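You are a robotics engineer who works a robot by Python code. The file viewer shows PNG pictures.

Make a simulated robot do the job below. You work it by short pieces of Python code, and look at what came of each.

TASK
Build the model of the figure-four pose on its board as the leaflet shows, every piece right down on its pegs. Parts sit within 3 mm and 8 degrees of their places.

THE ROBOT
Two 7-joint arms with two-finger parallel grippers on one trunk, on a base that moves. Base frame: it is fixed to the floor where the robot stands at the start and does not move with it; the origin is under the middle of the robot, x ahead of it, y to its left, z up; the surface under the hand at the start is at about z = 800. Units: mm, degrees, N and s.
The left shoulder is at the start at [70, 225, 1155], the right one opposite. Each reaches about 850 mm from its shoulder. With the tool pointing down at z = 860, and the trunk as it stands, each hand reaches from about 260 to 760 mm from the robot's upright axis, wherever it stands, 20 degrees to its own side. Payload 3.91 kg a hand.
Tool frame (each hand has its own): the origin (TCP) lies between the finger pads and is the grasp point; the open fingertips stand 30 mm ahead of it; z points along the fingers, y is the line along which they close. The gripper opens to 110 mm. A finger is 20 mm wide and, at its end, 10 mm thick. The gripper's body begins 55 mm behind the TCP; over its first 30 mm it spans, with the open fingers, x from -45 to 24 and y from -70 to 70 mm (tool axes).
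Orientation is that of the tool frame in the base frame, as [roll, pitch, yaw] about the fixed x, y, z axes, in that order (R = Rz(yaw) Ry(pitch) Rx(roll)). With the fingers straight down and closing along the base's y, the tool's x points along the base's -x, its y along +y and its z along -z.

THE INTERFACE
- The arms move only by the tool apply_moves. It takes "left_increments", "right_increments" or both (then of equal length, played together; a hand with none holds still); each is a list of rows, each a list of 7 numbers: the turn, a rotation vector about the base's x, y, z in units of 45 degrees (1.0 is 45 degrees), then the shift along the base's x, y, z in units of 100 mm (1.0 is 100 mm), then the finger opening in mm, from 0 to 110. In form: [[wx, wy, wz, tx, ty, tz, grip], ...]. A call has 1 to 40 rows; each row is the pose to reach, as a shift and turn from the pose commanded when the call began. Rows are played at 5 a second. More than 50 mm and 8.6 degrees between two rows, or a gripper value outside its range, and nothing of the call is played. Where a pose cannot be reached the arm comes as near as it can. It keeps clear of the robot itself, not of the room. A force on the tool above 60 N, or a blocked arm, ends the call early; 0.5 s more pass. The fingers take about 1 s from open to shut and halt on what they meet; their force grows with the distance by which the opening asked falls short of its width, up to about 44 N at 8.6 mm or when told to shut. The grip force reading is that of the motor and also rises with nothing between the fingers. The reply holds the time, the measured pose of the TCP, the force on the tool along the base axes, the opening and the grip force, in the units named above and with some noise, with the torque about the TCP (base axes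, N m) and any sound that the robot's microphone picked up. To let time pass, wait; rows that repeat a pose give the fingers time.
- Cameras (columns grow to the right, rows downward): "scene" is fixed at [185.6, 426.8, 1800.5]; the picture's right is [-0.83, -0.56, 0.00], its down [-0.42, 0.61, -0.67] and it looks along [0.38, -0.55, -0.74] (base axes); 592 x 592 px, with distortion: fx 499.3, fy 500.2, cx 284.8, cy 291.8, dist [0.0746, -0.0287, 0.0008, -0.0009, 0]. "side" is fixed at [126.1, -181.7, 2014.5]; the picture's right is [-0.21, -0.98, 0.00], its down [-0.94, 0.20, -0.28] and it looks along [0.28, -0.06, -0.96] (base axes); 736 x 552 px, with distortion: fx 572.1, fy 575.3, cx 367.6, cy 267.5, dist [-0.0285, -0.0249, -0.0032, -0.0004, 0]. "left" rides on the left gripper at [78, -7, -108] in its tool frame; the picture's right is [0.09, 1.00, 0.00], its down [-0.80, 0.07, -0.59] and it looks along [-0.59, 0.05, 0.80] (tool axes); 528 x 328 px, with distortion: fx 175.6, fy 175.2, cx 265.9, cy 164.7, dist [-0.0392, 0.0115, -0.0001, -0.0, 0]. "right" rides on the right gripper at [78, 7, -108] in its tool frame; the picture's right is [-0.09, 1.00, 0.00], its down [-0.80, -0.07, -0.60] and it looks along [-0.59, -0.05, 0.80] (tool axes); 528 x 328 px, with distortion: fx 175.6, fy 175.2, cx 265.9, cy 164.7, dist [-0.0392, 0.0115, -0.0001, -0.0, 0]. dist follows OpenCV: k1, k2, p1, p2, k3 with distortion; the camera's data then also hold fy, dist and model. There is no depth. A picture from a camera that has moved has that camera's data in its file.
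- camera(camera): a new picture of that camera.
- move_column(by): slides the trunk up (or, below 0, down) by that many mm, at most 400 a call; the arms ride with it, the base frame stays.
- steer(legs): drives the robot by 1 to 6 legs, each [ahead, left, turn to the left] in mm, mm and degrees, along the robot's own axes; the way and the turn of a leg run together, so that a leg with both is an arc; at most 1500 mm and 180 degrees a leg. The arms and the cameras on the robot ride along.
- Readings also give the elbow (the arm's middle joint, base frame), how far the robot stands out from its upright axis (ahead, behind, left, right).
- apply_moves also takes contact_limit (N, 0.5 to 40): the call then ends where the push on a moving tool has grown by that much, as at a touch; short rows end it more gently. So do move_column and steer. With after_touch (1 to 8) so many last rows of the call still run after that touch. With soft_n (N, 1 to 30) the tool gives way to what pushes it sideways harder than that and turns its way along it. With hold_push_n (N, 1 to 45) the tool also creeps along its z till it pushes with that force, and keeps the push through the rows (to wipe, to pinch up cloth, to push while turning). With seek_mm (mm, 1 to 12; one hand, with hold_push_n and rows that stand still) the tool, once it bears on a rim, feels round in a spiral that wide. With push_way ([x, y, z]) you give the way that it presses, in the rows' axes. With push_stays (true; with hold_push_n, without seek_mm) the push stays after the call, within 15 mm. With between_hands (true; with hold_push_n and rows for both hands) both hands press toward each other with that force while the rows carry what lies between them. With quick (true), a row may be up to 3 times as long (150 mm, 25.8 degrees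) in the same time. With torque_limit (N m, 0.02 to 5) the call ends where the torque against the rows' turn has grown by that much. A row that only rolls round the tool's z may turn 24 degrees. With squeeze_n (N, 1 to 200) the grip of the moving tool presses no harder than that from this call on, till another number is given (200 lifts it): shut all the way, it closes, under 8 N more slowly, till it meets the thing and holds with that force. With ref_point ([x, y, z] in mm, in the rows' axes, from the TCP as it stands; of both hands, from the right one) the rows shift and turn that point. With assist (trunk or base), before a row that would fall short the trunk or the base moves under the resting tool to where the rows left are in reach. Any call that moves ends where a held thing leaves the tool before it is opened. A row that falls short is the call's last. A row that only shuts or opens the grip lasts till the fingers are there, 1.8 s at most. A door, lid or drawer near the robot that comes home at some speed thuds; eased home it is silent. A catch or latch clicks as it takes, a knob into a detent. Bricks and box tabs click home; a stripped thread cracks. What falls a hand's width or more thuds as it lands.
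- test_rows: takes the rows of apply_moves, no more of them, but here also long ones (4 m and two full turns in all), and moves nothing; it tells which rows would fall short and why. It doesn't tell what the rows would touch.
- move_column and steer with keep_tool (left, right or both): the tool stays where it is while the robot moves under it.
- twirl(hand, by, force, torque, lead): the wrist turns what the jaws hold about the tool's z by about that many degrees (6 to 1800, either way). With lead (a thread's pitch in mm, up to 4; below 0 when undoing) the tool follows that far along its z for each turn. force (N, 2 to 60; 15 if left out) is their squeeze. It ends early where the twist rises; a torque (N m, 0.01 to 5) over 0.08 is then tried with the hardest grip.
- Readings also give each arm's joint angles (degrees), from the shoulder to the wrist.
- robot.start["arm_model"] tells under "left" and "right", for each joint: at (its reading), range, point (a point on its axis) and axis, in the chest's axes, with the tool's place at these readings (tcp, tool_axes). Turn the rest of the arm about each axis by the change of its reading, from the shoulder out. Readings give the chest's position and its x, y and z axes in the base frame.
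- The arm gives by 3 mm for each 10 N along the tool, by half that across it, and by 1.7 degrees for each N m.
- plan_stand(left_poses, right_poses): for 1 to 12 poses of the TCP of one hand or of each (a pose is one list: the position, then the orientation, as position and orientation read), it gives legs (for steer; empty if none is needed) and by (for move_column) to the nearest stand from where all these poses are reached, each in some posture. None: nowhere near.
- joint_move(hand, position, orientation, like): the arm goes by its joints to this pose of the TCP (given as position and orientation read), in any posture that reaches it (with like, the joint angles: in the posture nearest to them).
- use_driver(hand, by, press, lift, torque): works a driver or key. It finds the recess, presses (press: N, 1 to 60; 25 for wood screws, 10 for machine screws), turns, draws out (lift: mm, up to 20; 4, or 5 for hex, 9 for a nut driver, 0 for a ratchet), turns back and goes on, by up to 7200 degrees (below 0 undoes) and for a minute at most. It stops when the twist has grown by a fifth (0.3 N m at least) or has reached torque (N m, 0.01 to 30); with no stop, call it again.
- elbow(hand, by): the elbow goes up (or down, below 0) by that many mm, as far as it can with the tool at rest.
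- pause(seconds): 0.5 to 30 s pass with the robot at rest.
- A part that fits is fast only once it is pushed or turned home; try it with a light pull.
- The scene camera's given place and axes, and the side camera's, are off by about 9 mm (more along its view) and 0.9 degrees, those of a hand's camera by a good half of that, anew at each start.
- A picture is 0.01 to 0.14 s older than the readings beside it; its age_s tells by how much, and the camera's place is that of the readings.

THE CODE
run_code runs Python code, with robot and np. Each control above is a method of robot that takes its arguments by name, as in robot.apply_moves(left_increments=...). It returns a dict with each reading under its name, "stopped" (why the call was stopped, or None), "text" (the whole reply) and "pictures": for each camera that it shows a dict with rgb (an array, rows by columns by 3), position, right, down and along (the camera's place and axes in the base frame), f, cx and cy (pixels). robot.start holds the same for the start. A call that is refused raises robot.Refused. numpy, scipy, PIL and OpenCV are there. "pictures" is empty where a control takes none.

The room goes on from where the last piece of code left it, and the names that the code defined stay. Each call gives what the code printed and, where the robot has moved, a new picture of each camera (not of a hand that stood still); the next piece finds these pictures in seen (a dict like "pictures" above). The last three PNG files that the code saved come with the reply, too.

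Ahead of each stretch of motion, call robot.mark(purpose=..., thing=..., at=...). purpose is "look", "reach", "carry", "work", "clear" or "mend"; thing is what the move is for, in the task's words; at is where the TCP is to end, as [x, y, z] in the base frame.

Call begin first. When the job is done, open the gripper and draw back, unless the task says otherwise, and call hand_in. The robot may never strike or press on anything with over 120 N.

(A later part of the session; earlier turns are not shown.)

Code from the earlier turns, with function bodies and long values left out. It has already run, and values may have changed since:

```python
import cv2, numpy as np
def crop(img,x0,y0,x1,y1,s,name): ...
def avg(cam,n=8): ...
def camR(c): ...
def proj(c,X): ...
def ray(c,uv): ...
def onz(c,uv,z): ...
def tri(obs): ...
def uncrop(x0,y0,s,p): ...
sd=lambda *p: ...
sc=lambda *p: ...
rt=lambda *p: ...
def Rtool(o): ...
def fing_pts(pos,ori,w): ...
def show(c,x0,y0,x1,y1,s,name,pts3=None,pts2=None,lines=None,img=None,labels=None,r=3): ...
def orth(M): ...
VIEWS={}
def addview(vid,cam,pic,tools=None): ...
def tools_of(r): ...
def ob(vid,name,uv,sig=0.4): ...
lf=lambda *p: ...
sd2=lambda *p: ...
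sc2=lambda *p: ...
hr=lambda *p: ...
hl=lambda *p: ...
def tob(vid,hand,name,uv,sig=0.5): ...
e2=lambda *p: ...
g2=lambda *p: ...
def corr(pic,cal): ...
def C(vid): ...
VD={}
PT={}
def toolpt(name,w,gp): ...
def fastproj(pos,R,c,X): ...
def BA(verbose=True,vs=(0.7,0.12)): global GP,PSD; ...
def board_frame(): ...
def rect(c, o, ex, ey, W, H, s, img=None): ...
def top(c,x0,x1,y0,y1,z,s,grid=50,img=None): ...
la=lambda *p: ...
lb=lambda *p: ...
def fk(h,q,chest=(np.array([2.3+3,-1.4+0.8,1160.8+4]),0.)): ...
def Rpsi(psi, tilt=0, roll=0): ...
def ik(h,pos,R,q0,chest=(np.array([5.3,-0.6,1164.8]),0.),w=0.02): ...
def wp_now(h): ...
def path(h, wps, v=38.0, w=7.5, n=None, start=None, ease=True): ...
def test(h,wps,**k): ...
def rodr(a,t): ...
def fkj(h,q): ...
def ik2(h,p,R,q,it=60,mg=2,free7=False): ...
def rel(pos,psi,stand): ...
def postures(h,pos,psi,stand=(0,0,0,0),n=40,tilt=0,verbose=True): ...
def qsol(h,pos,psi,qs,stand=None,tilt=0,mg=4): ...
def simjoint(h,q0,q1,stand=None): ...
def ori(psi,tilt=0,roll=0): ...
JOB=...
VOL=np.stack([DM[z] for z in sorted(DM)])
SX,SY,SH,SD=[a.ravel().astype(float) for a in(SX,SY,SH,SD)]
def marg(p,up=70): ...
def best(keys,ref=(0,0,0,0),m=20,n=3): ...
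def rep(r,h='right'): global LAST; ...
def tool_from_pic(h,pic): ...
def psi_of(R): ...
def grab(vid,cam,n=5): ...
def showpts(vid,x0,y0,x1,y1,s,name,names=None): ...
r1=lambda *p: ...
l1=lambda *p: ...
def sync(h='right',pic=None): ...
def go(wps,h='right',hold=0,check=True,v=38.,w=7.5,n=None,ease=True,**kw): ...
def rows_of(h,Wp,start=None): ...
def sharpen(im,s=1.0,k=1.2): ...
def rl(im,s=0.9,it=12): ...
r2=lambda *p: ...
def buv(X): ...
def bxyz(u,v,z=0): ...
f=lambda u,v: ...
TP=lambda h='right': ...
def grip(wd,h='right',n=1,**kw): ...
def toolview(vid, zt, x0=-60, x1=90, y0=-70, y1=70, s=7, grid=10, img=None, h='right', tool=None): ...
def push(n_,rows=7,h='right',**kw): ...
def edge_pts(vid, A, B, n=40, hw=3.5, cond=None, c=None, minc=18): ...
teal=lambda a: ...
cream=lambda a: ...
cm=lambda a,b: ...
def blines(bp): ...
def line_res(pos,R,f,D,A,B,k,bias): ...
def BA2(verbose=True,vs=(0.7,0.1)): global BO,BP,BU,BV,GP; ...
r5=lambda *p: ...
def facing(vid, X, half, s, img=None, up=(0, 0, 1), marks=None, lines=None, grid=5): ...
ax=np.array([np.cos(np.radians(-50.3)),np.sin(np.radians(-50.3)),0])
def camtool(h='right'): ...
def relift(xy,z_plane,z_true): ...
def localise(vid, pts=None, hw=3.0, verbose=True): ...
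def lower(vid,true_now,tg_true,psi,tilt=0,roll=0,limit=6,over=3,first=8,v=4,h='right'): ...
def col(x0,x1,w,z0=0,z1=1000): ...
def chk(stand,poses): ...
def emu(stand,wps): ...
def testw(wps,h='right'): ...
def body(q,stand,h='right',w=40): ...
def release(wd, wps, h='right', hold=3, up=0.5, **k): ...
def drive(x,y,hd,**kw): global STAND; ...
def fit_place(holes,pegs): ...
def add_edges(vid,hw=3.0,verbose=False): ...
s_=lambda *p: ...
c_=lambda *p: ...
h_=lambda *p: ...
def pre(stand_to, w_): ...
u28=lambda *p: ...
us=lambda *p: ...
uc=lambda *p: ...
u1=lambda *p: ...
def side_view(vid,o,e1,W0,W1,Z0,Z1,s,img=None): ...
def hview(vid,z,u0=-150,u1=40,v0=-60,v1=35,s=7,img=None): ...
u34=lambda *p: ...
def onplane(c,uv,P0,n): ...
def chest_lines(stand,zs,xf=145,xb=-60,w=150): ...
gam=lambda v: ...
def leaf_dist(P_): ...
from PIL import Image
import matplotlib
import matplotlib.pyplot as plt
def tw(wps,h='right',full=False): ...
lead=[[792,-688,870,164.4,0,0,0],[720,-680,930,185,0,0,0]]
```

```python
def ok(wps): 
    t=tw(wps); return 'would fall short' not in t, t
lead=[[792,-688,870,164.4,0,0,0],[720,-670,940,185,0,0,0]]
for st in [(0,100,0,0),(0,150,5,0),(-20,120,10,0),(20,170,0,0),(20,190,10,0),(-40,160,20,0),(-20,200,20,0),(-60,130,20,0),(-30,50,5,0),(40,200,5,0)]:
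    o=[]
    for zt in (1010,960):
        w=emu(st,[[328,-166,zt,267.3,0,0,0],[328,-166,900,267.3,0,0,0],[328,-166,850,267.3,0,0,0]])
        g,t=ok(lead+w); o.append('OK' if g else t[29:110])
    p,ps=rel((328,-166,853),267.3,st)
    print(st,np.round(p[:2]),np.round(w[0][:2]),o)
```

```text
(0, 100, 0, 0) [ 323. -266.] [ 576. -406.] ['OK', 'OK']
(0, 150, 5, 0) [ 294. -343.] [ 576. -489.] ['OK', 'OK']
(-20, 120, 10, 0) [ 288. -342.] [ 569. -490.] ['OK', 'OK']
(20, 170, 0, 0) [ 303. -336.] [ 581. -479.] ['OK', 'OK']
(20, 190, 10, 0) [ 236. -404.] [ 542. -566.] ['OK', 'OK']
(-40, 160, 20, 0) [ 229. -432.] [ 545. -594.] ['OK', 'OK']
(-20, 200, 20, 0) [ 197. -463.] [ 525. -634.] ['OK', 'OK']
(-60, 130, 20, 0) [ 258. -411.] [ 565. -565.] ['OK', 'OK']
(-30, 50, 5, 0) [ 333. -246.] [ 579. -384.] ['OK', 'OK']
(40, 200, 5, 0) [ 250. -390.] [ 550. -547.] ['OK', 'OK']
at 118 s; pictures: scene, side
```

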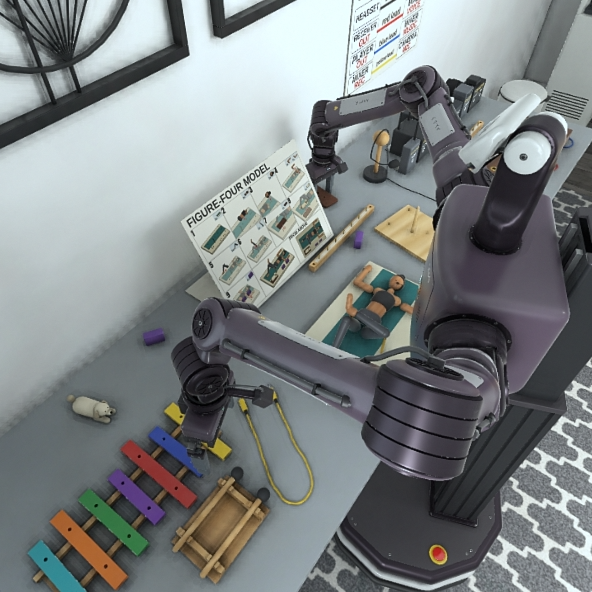

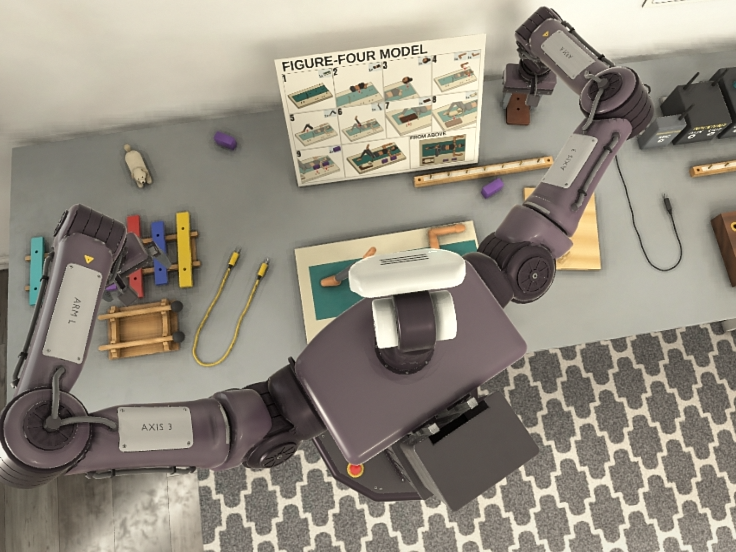

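```python
import io,contextlib
lead=[[792,-688,870,164.4,0,0,0],[720,-670,940,185,0,0,0]]
for st in [(170,200,25,0),(170,200,30,0),(150,200,30,0),(130,210,35,0),(150,180,35,0),(190,190,25,0),(190,170,30,0),(200,150,30,0),(170,130,30,0),(150,100,25,0)]:
    o=[]
    for tg in ([827,228,834,195],[843,15,845,240]):
        w=emu(st,[[tg[0]-60,tg[1]-20,980,tg[3],0,0,0],[tg[0],tg[1],920,tg[3],0,0,0],[*tg,0,0,0],[tg[0]+15,tg[1]+5,tg[2]-5,tg[3],0,0,0]])
        g,t=ok(lead+w); p,ps=rel(tg[:3],tg[3],st); o.append((np.round(p[:2]).tolist(),'OK' if g else t[29:100]))
    print(st,round(np.hypot(st[0]-330,st[1]-505)),o)
```

```text
(170, 200, 25, 0) 344 [([602.0, -252.0], 'row 4, 5, 6 (row 4: joint 1, 2 at its end (1 is at the shoulder); short'), ([526.0, -452.0], 'OK')]
(170, 200, 30, 0) 344 [([578.0, -304.0], 'row 5, 6 (row 5: joint 1, 2 at its end (1 is at the shoulder); short by'), ([485.0, -497.0], 'OK')]
(150, 200, 30, 0) 354 [([595.0, -314.0], 'row 5, 6 (row 5: joint 1, 2 at its end (1 is at the shoulder); short by'), ([502.0, -507.0], 'OK')]
(130, 210, 35, 0) 356 [([576.0, -385.0], 'row 6 (row 6: joint 1, 2 at its end (1 is at the shoulder); short by 17'), ([467.0, -569.0], 'OK')]
(150, 180, 35, 0) 372 [([577.0, -349.0], 'row 5, 6 (row 5: joint 1, 2 at its end (1 is at the shoulder); short by'), ([468.0, -533.0], 'OK')]
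(190, 190, 25, 0) 345 [([588.0, -235.0], 'row 4, 5, 6 (row 4: joint 1, 2 at its end (1 is at the shoulder); short'), ([513.0, -435.0], 'OK')]
(190, 170, 30, 0) 363 [([575.0, -268.0], 'row 5, 6 (row 5: joint 1, 2 at its end (1 is at the shoulder); short by'), ([483.0, -461.0], 'OK')]
(200, 150, 30, 0) 378 [([577.0, -246.0], 'row 4, 5, 6 (row 4: joint 1, 2 at its end (1 is at the shoulder); short'), ([484.0, -438.0], 'OK')]
(170, 130, 30, 0) 408 [([613.0, -244.0], 'row 4, 5, 6 (row 4: joint 1, 2, 5 at its end (1 is at the shoulder); sh'), ([520.0, -436.0], 'OK')]
(150, 100, 25, 0) 443 [([662.0, -170.0], 'row 3, 4, 5, 6 (row 3: joint 1, 2, 5 at its end (1 is at the shoulder);'), ([587.0, -370.0], 'row 5, 6 (row 5: joint 1, 2 at its end (1 is at the shoulder); short by')]
at 118 s; pictures: scene, side
```

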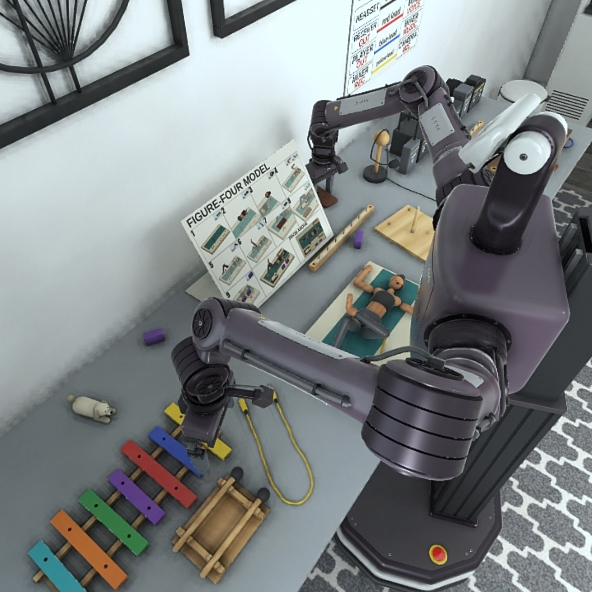

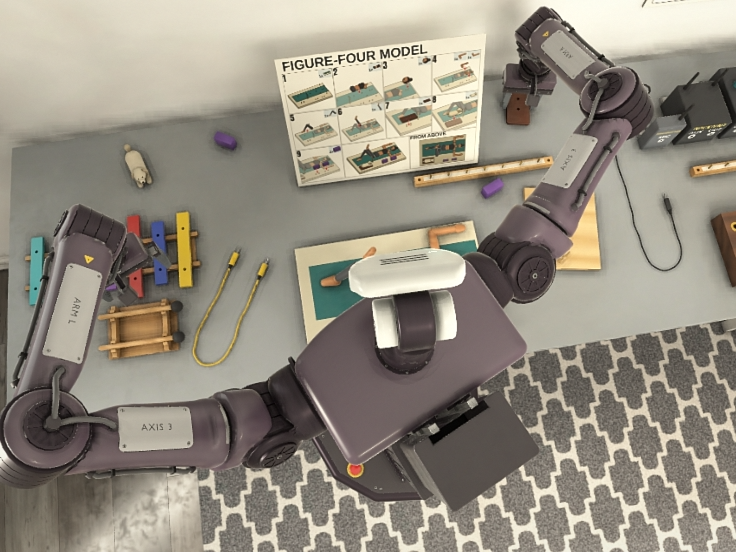

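```python
xy,psB,err=fit_place([(14.2,0.0),(-13.9,0.2)],[PT['d2T'],PT['d1T']]); print(xy,psB,err)
A=(-15,165,13,0)
robot.mark(purpose='carry',thing='blanket',at=[float(xy[0]),float(xy[1]),854.0])
w=pre(A,[xy[0],xy[1],995,psB,0,0,0]); print(np.round(w,1))
r=go([[791,-688,868,164.4,0,0,0],[720,-670,940,190,0,0,0],w])
```

```text
[ 328.52631465 -165.32244878] 266.81280820258246 [[ 0.    0.05]
 [-0.   -0.05]]
[ 558.2 -554.5  995.   273.8    0.     0.     0. ]
stopped: None | t 123.0
right [559.3, -554.9, 993.2] [179.9, 0.3, -85.9] F [0.2, -0.2, -0.7] T [0.02, 0.0, 0.0] w 55.2 25.6 q [33.0, 134.4, -30.3, 140.1, -66.2, 30.5, 48.5]
18 rows ["right joints allow a turn about the tool's z of: [120.0, -220.0]"] now [ 558.46 -553.91  994.15  274.13   -0.47    0.03]
at 123 s; pictures: scene, right, side
```

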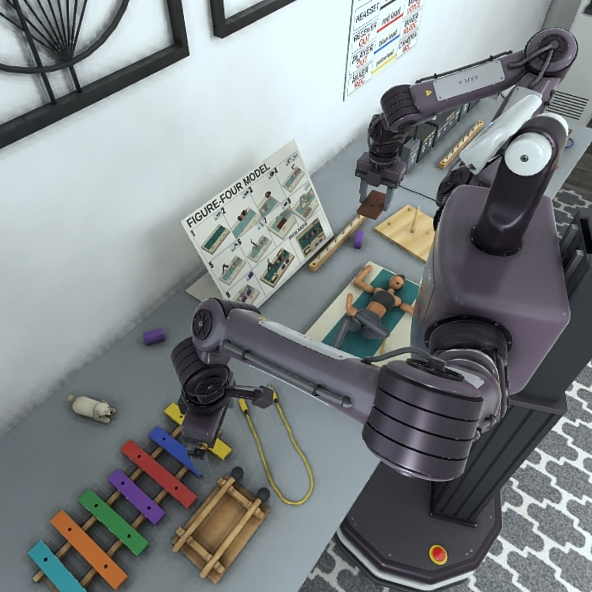

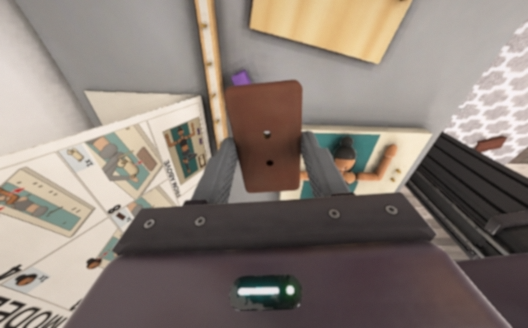

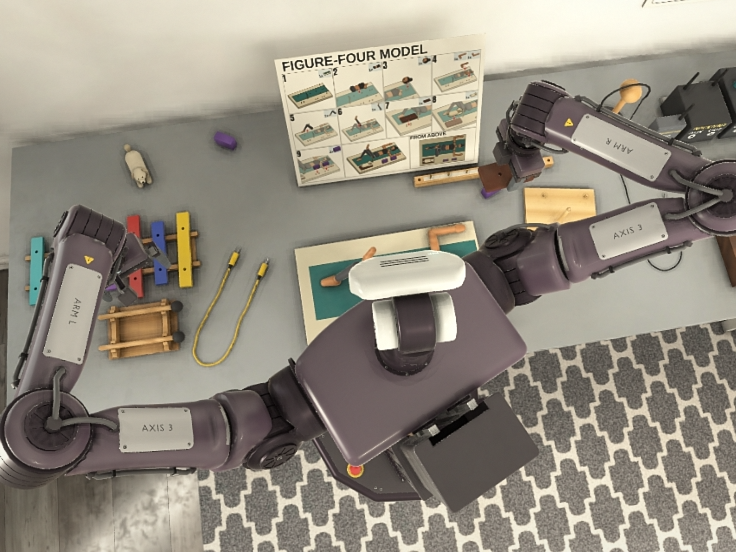

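```python
grab('right43','right',4)
r=drive(*A[:3])
grab('right44','right',4)
Image.fromarray(toolview('right44',21.5,x0=-60,x1=70,y0=-50,y1=50,s=7)).save('/tmp/tv.png')
```

```text
right43 tool from pic [ 558.5 -553.9  994.1] [274.13  -0.47   0.03]
leg [-61.4 470.2  -7. ]
stopped: None | t 126.1
right [324.8, -156.7, 994.1] [-180.0, 0.5, -93.0] F [0.2, -0.3, -0.6] T [0.05, 0.0, -0.03] w 55.2 26.4 q [33.0, 134.3, -30.3, 140.0, -66.2, 30.5, 48.5]
stand [-17.5, 176.6, 12.985598095388898, 0] [-15.8, 174.4, 1157.2] now [ 324.05 -158.2   993.82  267.13   -0.45    0.01]
right44 tool from pic [ 324.  -158.2  993.8] [267.13  -0.45   0.01]
at 126 s; pictures: scene, right, left, side, tv.png
```

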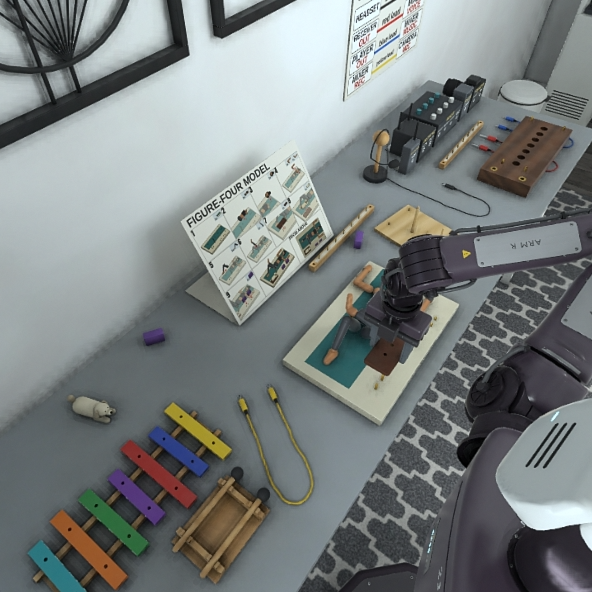

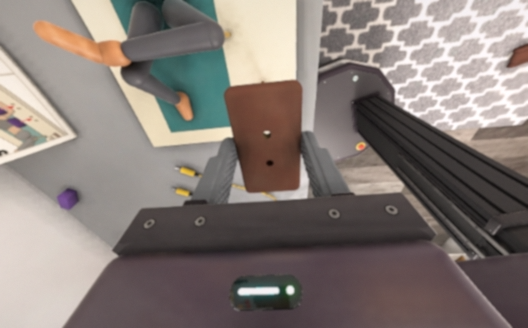

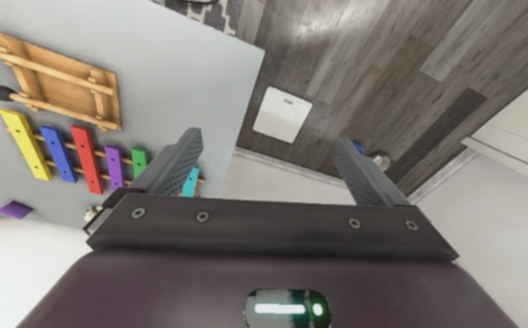

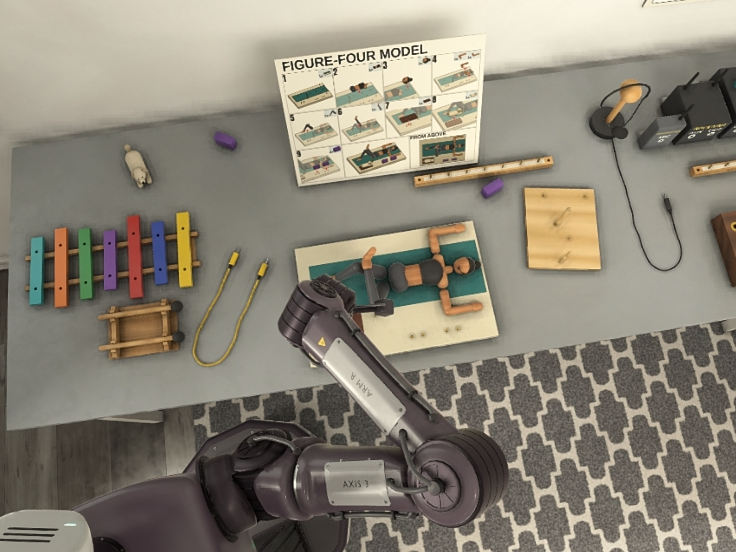

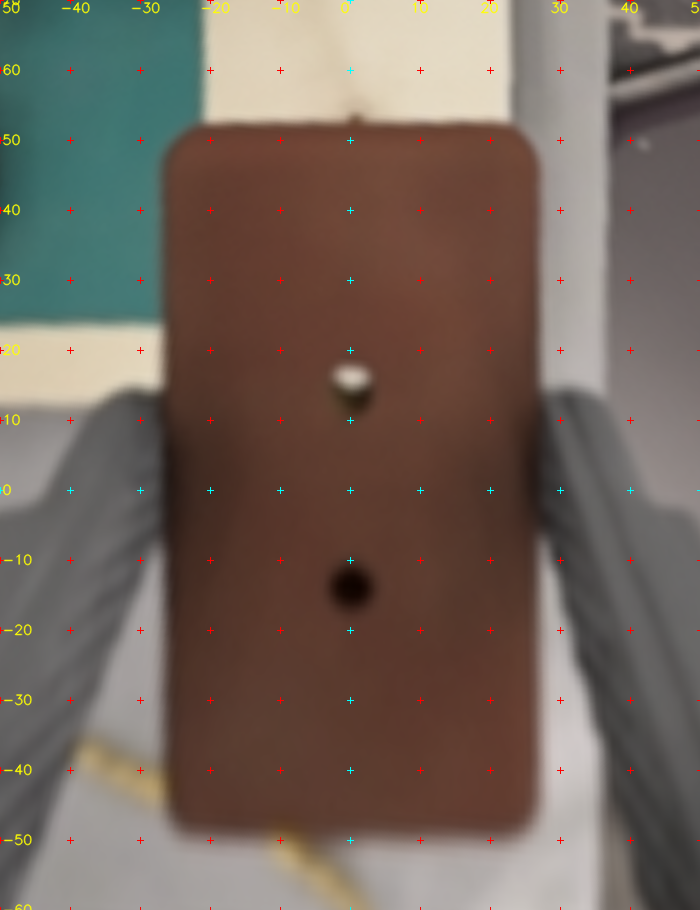

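```python
tn=localise('right44')
p0,R0=tool_from_pic('right',VIEWS['right44']['pic']); off=p0-tn[0]; eo=(psi_of(R0)-psi_of(tn[1])+180)%360-180; print(off,eo)
xy,psB,err=fit_place([(14.4,0.2),(-13.9,0.2)],[PT['d2T'],PT['d1T']]); print(xy,psB,err,PT['d1T'],PT['d2T'])
if np.linalg.norm(off)<8:
    r=go([[xy[0]+off[0],xy[1]+off[1],930,psB+eo[0],0,0,0],[xy[0]+off[0],xy[1]+off[1],886+off[2],psB+eo[0],0,0,0]],v=28)
    grab('right45','right',5); tn=localise('right45')
    Image.fromarray(top(C('right45'),250,480,-330,-80,822.45,4,20,None)).save('/tmp/t.png')
```

```text
right44 {'bF': 36, 'bN': 19, 'bL': 20, 'mF': 19, 'mN': 15, 'mL': 35} true tool [ 324.32 -157.96  993.58] [267.08  -0.52   0.07] uvz [-131.83  -86.53  171.12] true-pic [ 0.27  0.24 -0.24]
[-0.27114087 -0.24429068  0.23872602] [ 0.04792043  0.06807342 -0.06611365]
[ 328.63001697 -165.22664916] 267.2206004591482 [[-0.   -0.05]
 [ 0.    0.05]] [ 329.10175989 -151.3850534   842.89357954] [ 327.73449927 -179.54826047  843.21482236]
stopped: None | t 127.8
right [327.3, -164.2, 885.3] [-179.8, 0.0, -93.0] F [-0.1, -0.5, -0.1] T [0.03, 0.02, 0.01] w 55.2 26.1 q [23.6, 122.2, -44.2, 137.0, -57.4, 8.3, 46.9]
6 rows ["right joints allow a turn about the tool's z of: [120.0, -220.0]"] now [ 328.47 -164.11  886.26  267.06   -0.03    0.14]
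right45 tool from pic [ 328.5 -164.1  886.3] [267.06  -0.03   0.14]
right45 {'bF': 14, 'bN': 22, 'bL': 21, 'mF': 15, 'mN': 25, 'mL': 28} true tool [ 327.79 -164.43  886.48] [267.09  -0.04   0.11] uvz [-125.54  -82.76   64.03] true-pic [-0.68 -0.31  0.22]
at 128 s; pictures: scene, right, side, t.png
```

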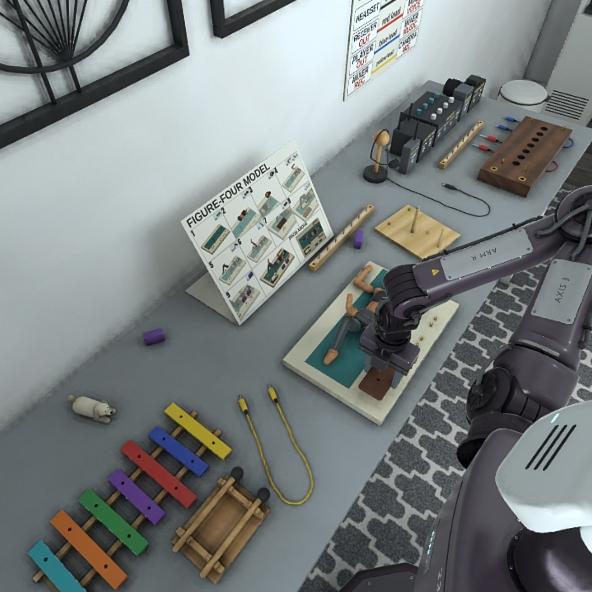

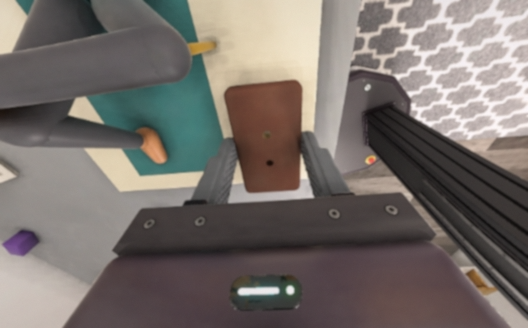

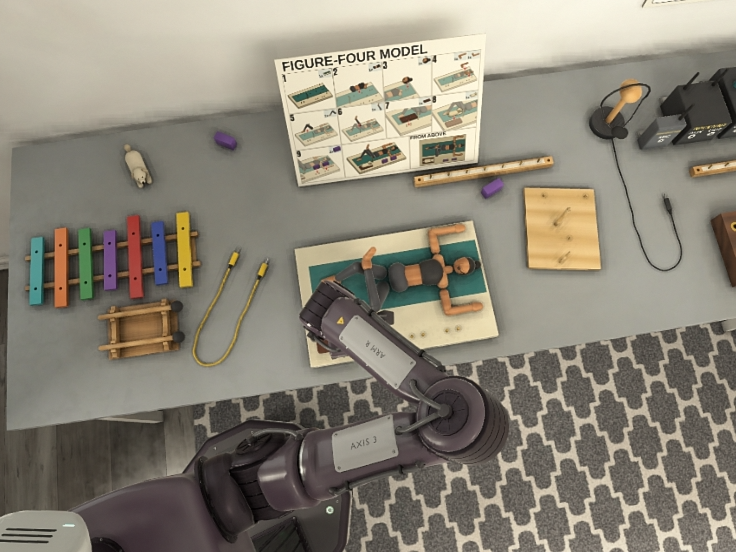

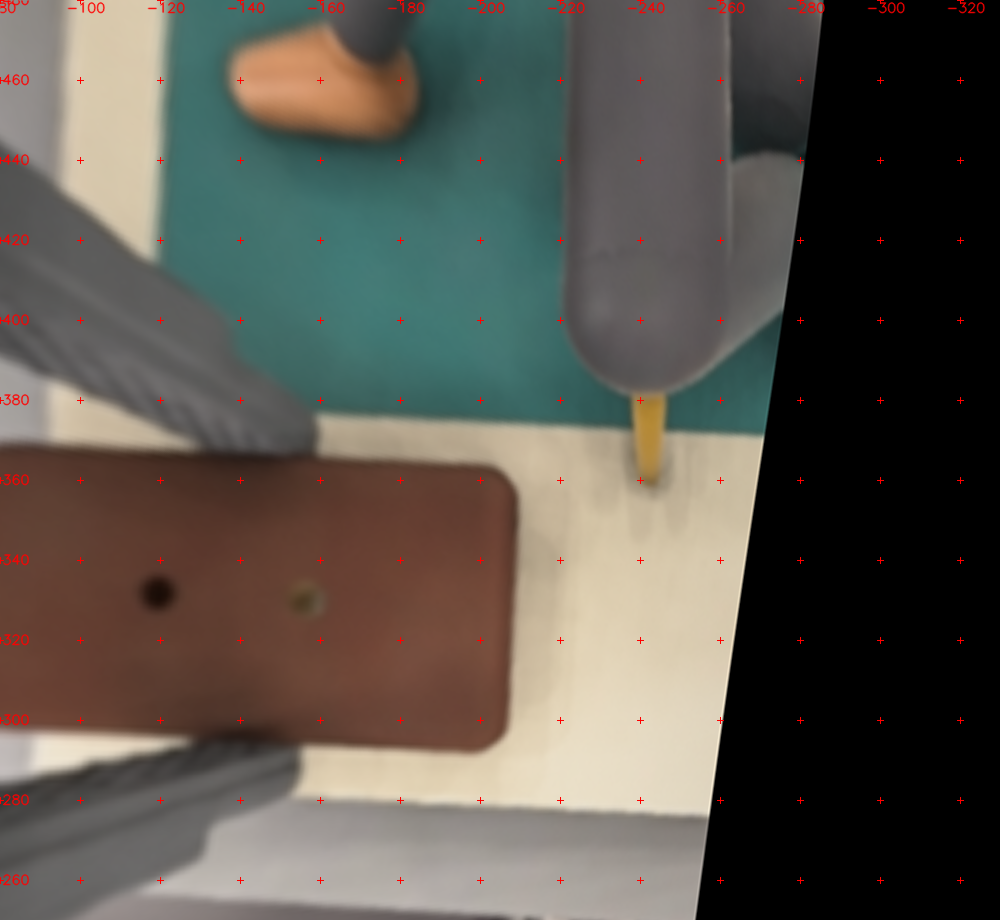

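```python
r=lower('right45',tn,[xy[0],xy[1],854.1],psB,0,0,first=5,limit=5)
grab('right46','right',5); tn=localise('right46')
Image.fromarray(toolview('right46',21.5,x0=-60,x1=70,y0=-50,y1=50,s=7)).save('/tmp/tv.png')
```

```text
stopped: stopped in row 10 (right hand): the force on the tool changed by as much as was asked; the commanded pose now lies on the row's line, as far along as the tool got | t 130.4
right [328.3, -165.1, 857.6] [-179.8, -0.1, -93.0] F [0.5, -0.2, 2.6] T [-0.08, 0.02, 0.04] w 55.2 26.5 q [20.5, 118.1, -46.8, 134.8, -55.2, 3.1, 45.6]
11 rows ["right joints allow a turn about the tool's z of: [130.0, -220.0]", "stopped in row 10 (right hand): the force on the tool changed by as much as was asked; the commanded pose now lies on the row's line, as far along as the tool got"] now [ 328.73 -165.48  856.57  267.08    0.11    0.15]
right46 tool from pic [ 328.7 -165.5  856.6] [267.08   0.11   0.15]
right46 {'bF': 14, 'bN': 22, 'bL': 24, 'mF': 13, 'mN': 23, 'mL': 27} true tool [ 328.46 -166.1   856.5 ] [267.19   0.19   0.18] uvz [-123.9   -82.     34.05] true-pic [-0.26 -0.62 -0.06]
at 130 s; pictures: scene, right, side, tv.png
```

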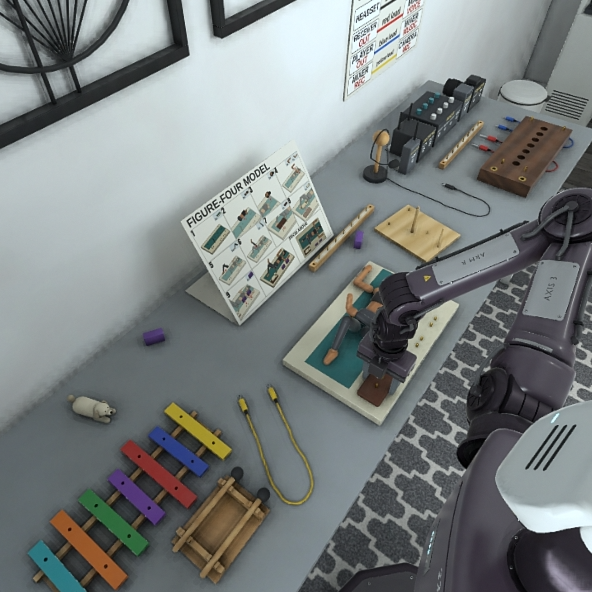

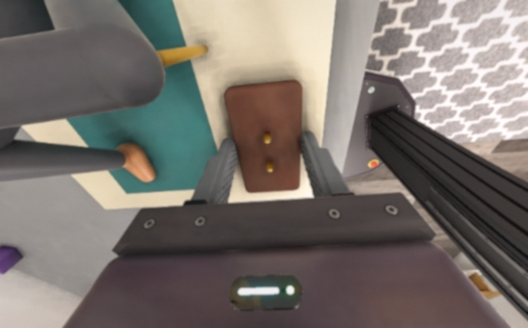

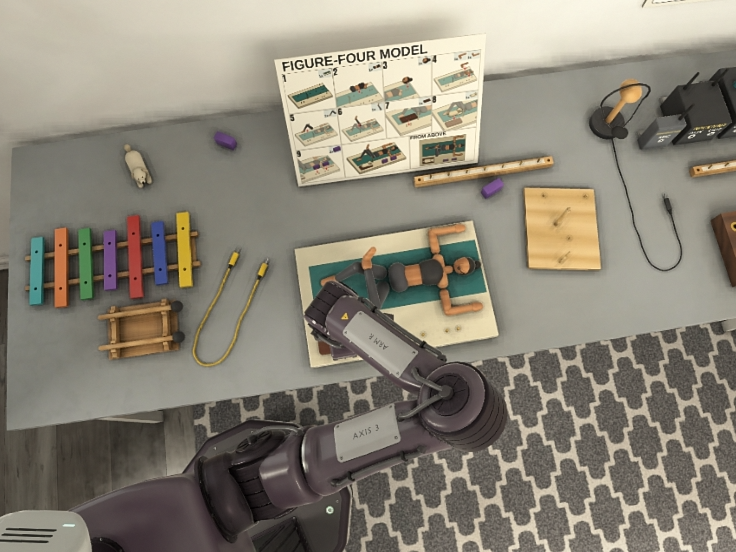

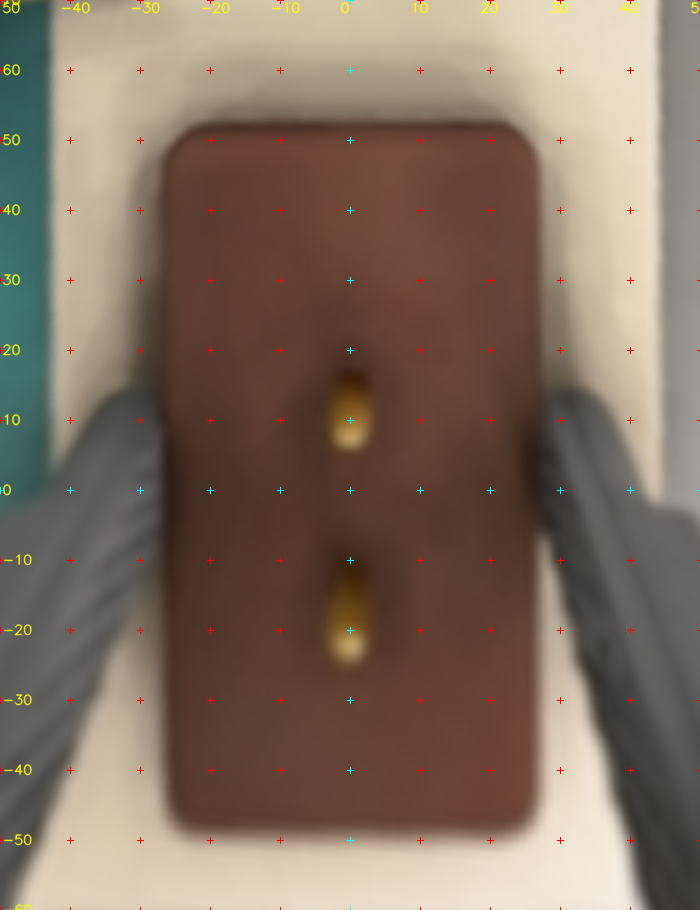

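```python
robot.mark(purpose='work',thing='blanket',at=[328.6,-165.3,854.0])
s=wp_now('right'); s2=list(s); s2[2]-=5
r=go([s2],v=2.0,ease=False,contact_limit=12)
grab('right47','right',5); tn=localise('right47')
Image.fromarray(toolview('right47',21.5,x0=-60,x1=70,y0=-50,y1=50,s=7)).save('/tmp/tv.png')
```

```text
stopped: None | t 131.2
right [328.4, -165.1, 857.6] [-179.8, -0.1, -93.0] F [-1.4, -2.1, 13.1] T [-0.02, 0.09, 0.01] w 55.2 26.4 q [20.3, 117.8, -46.6, 134.5, -55.4, 3.0, 45.6]
3 rows ["right joints allow a turn about the tool's z of: [130.0, -230.0]"] now [ 328.7  -165.43  856.53  267.08    0.14    0.13]
right47 tool from pic [ 328.7 -165.4  856.5] [267.08   0.14   0.13]
right47 {'bF': 15, 'bN': 22, 'bL': 26, 'mF': 13, 'mN': 23, 'mL': 27} true tool [ 328.5  -166.01  856.49] [267.17   0.23   0.15] uvz [-123.99  -81.98   34.03] true-pic [-0.2  -0.58 -0.04]
at 131 s; pictures: scene, side, tv.png
```

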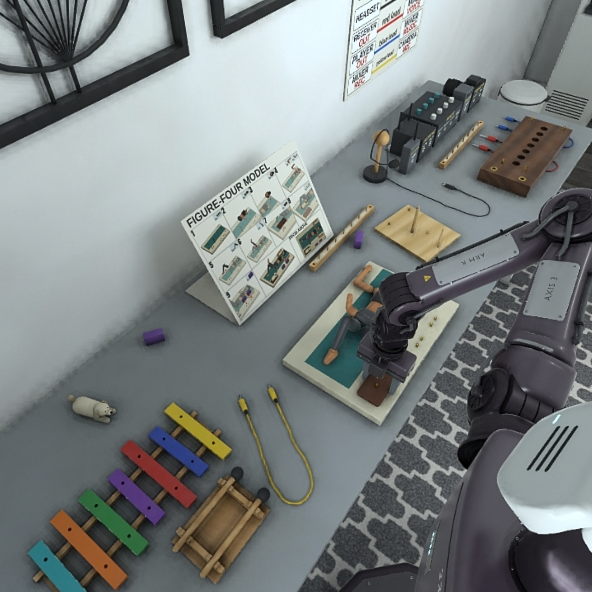

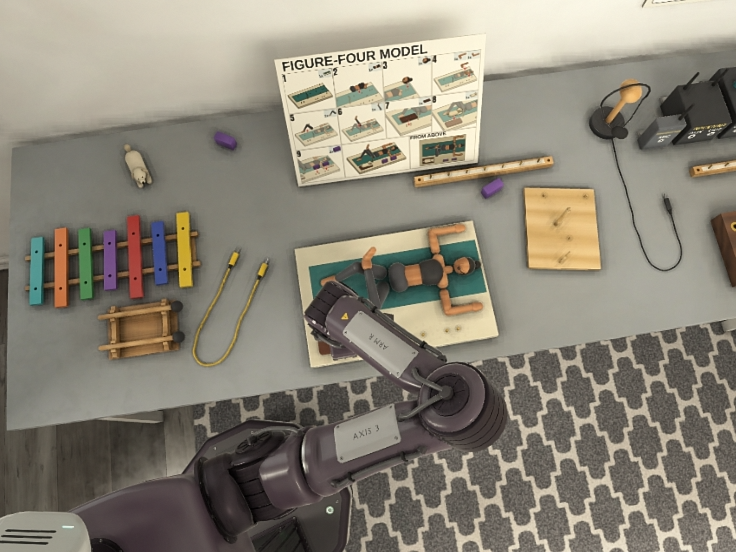

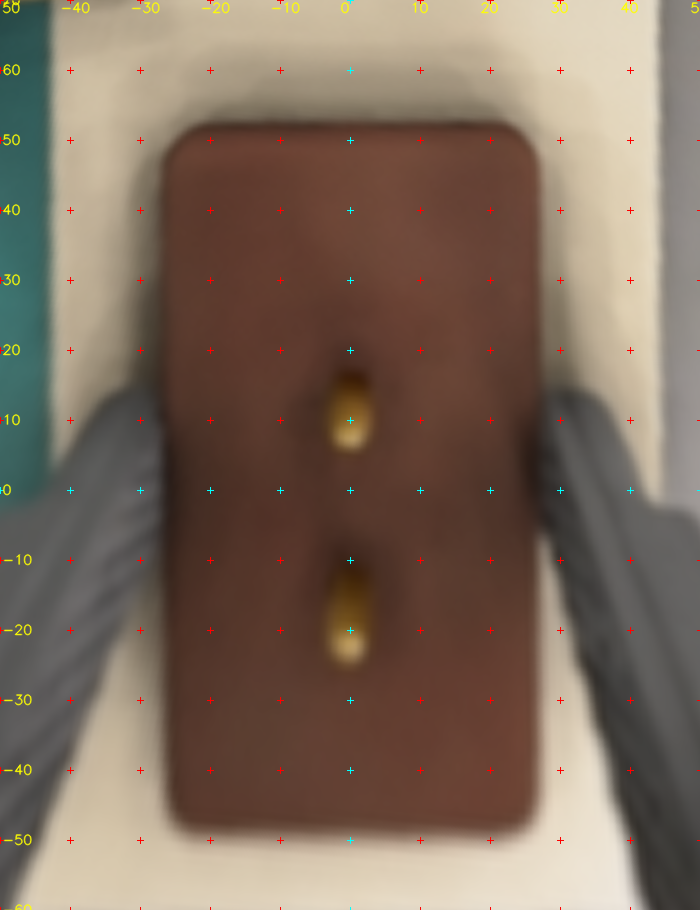

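```python
s=wp_now('right')
lead=[[s[0],s[1],930,s[3],0,0,60],[400,-140,980,250,0,0,60]]
for st in [(160,200,42,0),(150,210,40,0),(170,190,42,0),(130,230,40,0),(140,220,42,0),(160,200,38,0),(120,240,38,0)]:
    o=[]
    for tg in ([827,228,834,195],[843,15,845,240]):
        w=emu(st,[[tg[0]-60,tg[1]-20,980,tg[3],0,0,0],[tg[0],tg[1],920,tg[3],0,0,0],[*tg,0,0,0],[tg[0]+12,tg[1]+5,tg[2]-4,tg[3],0,0,0]])
        g,t=ok(lead+w); p,ps=rel(tg[:3],tg[3],st); o.append((np.round(p[:2]).tolist(),'OK' if g else t[29:100]))
    print(st,round(np.hypot(st[0]-330,st[1]-505)),o)
pl=avg('left',4); Image.fromarray(np.clip(pl['rgb'],0,255).astype(np.uint8)).resize((1584,984),Image.LANCZOS).save('/tmp/l.png')
```

```text
(160, 200, 42, 0) 349 [([509.0, -426.0], 'OK'), ([378.0, -594.0], 'OK')]
(150, 210, 40, 0) 346 [([525.0, -421.0], 'OK'), ([400.0, -595.0], 'OK')]
(170, 190, 42, 0) 353 [([508.0, -411.0], 'OK'), ([378.0, -580.0], 'OK')]
(130, 230, 40, 0) 340 [([527.0, -450.0], 'OK'), ([403.0, -623.0], 'OK')]
(140, 220, 42, 0) 343 [([511.0, -454.0], 'OK'), ([380.0, -623.0], 'OK')]
(160, 200, 38, 0) 349 [([538.0, -389.0], 'OK'), ([419.0, -566.0], 'OK')]
(120, 240, 38, 0) 338 [([544.0, -445.0], 'OK'), ([426.0, -622.0], 'OK')]
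at 131 s; pictures: scene, side, l.png
```

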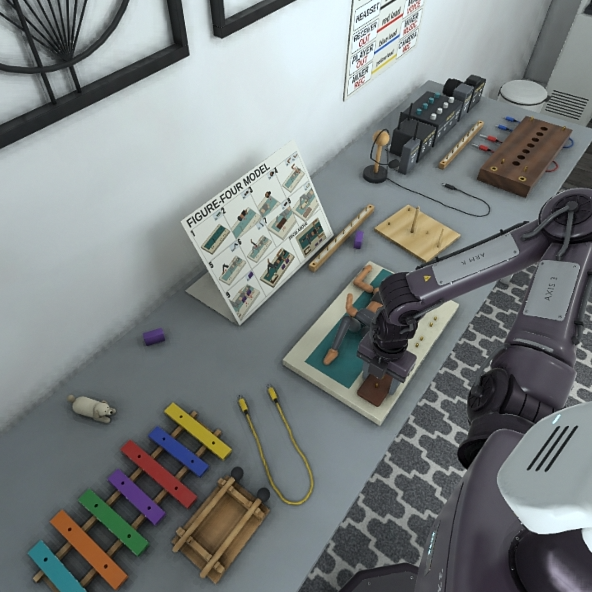

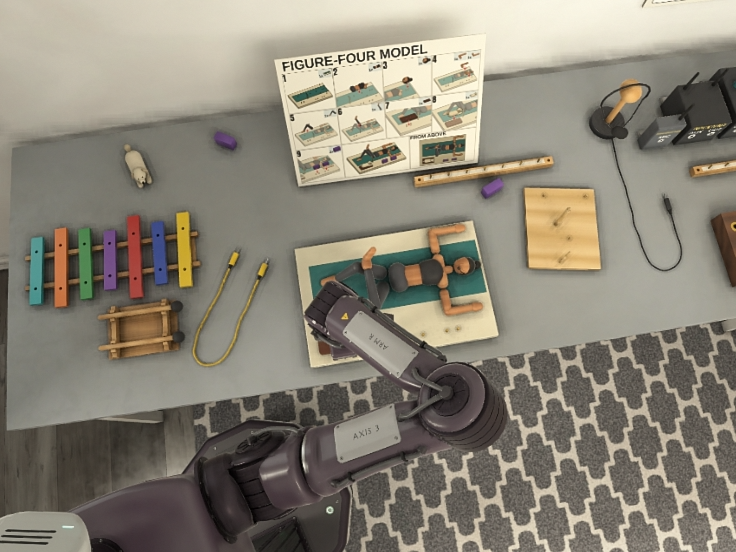

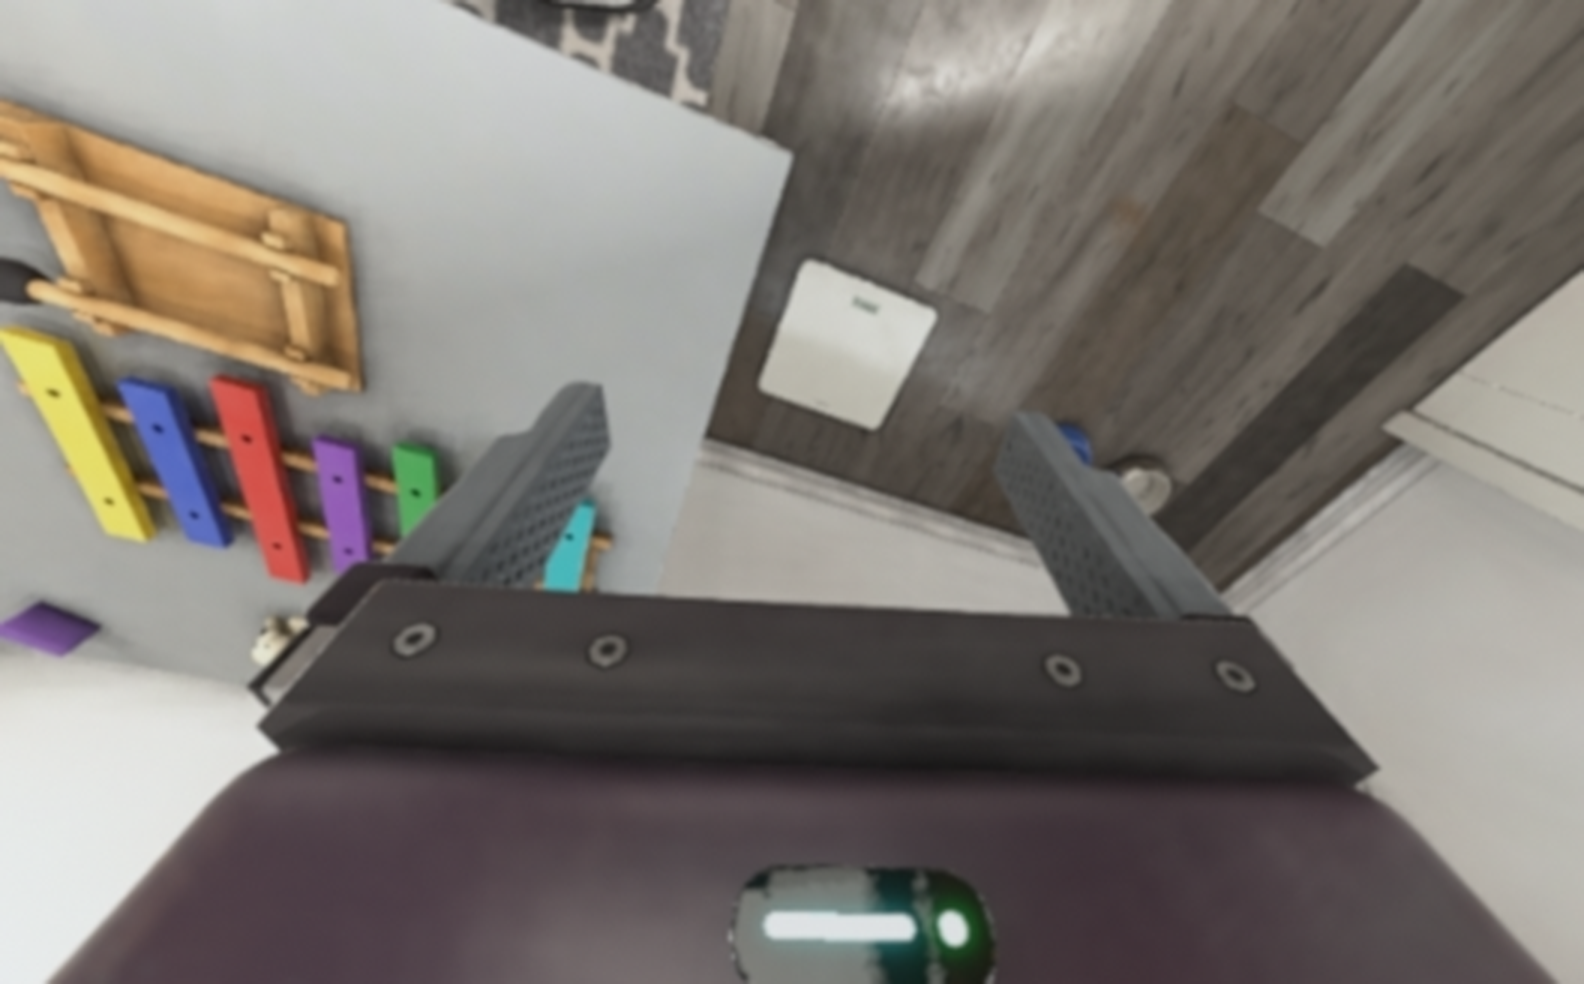

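```python
B=(150,205,41,0)
w=pre(B,[790,218,960,195,0,0,60]); print(np.round(w,1))
s=wp_now('right')
robot.mark(purpose='clear',thing='blanket',at=[float(a) for a in w[:3]])
r=release(67,[[s[0],s[1],900,s[3],0,0,67],[s[0]+35,s[1]+25,960,s[3]-12,0,0,65],[480,-125,975,205,0,0,62],w],v=36)
grab('right48','right',4)
grab('scene_b','scene',5); grab('side_b','side',5)
```

```text
[ 553.6 -112.5  960.   167.     0.     0.    60. ]
stopped: None | t 136.8
right [553.7, -112.1, 955.0] [179.8, 0.0, 167.3] F [-0.3, -0.8, -0.4] T [0.0, 0.01, 0.0] w 59.9 0.0 q [-37.7, 130.8, 22.4, 93.5, -64.5, 29.8, 147.5]
21 rows now [ 553.89 -111.53  956.71  167.35   -0.02   -0.16]
right48 tool from pic [ 553.9 -111.5  956.7] [167.35  -0.02  -0.16]
at 137 s; pictures: scene, right, side
```

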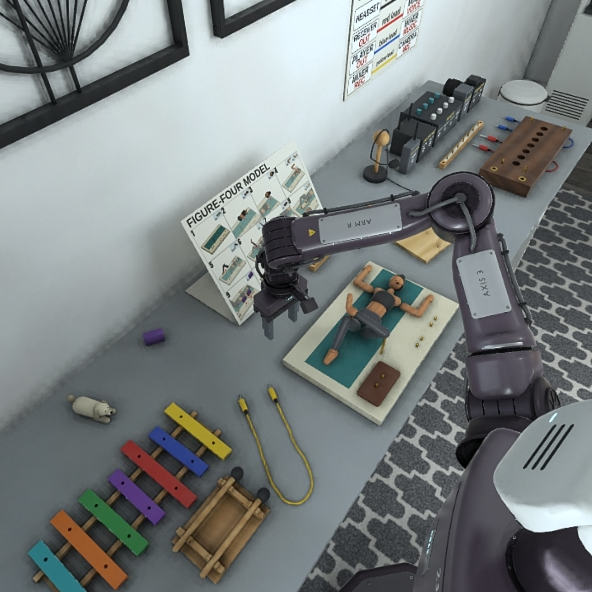

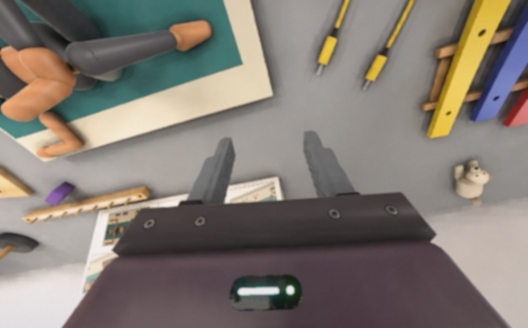

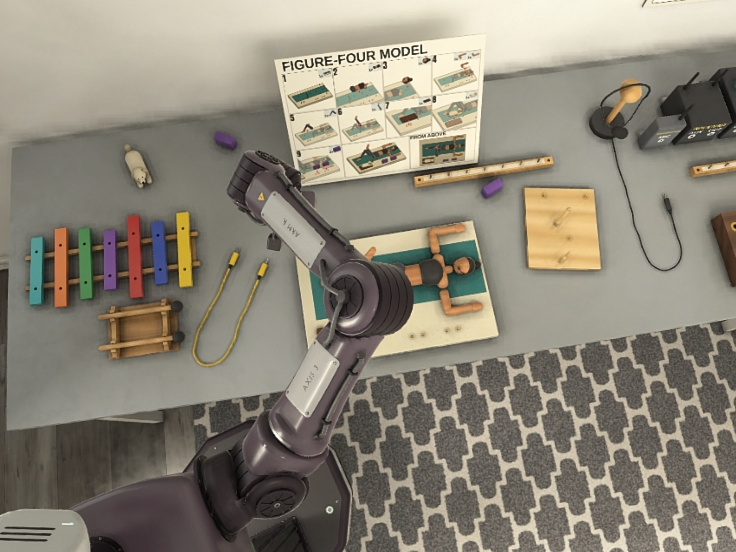

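```python
def boxl(u0,u1,v0,v1,z0,z1):
    f=lambda z:np.array([bxyz(u0,v0,z),bxyz(u1,v0,z),bxyz(u1,v1,z),bxyz(u0,v1,z),bxyz(u0,v0,z)])
    return [f(z0),f(z1)]
print(bxyz(0,0,0),bxyz(0,0,10), list(VD.keys())[:8])
if 'scene0' in VD: VD['scene_b']=VD['scene0']
if 'side0' in VD: VD['side_b']=VD['side0']
c=C('scene_b'); im=rl(c['rgb'],0.7,8)
a,_=facing('scene_b',bxyz(-124.5,-82.1,5),75,6,img=im)
b,_=facing('scene_b',bxyz(-124.5,-82.1,5),75,6,img=im,lines=boxl(-174.5,-74.5,-110,-54.2,0,11),marks=[PT['d1T'],PT['d2T']])
Image.fromarray(np.hstack([a,b])).save('/tmp/t.png')
```

```text
[ 404.42147487 -293.79634476  822.4595633 ] [ 404.42147487 -293.79634476  832.4595633 ] ['right0', 'left0', 'right1', 'left1', 'right2', 'right3', 'right4', 'right5']
at 137 s; pictures: t.png
```

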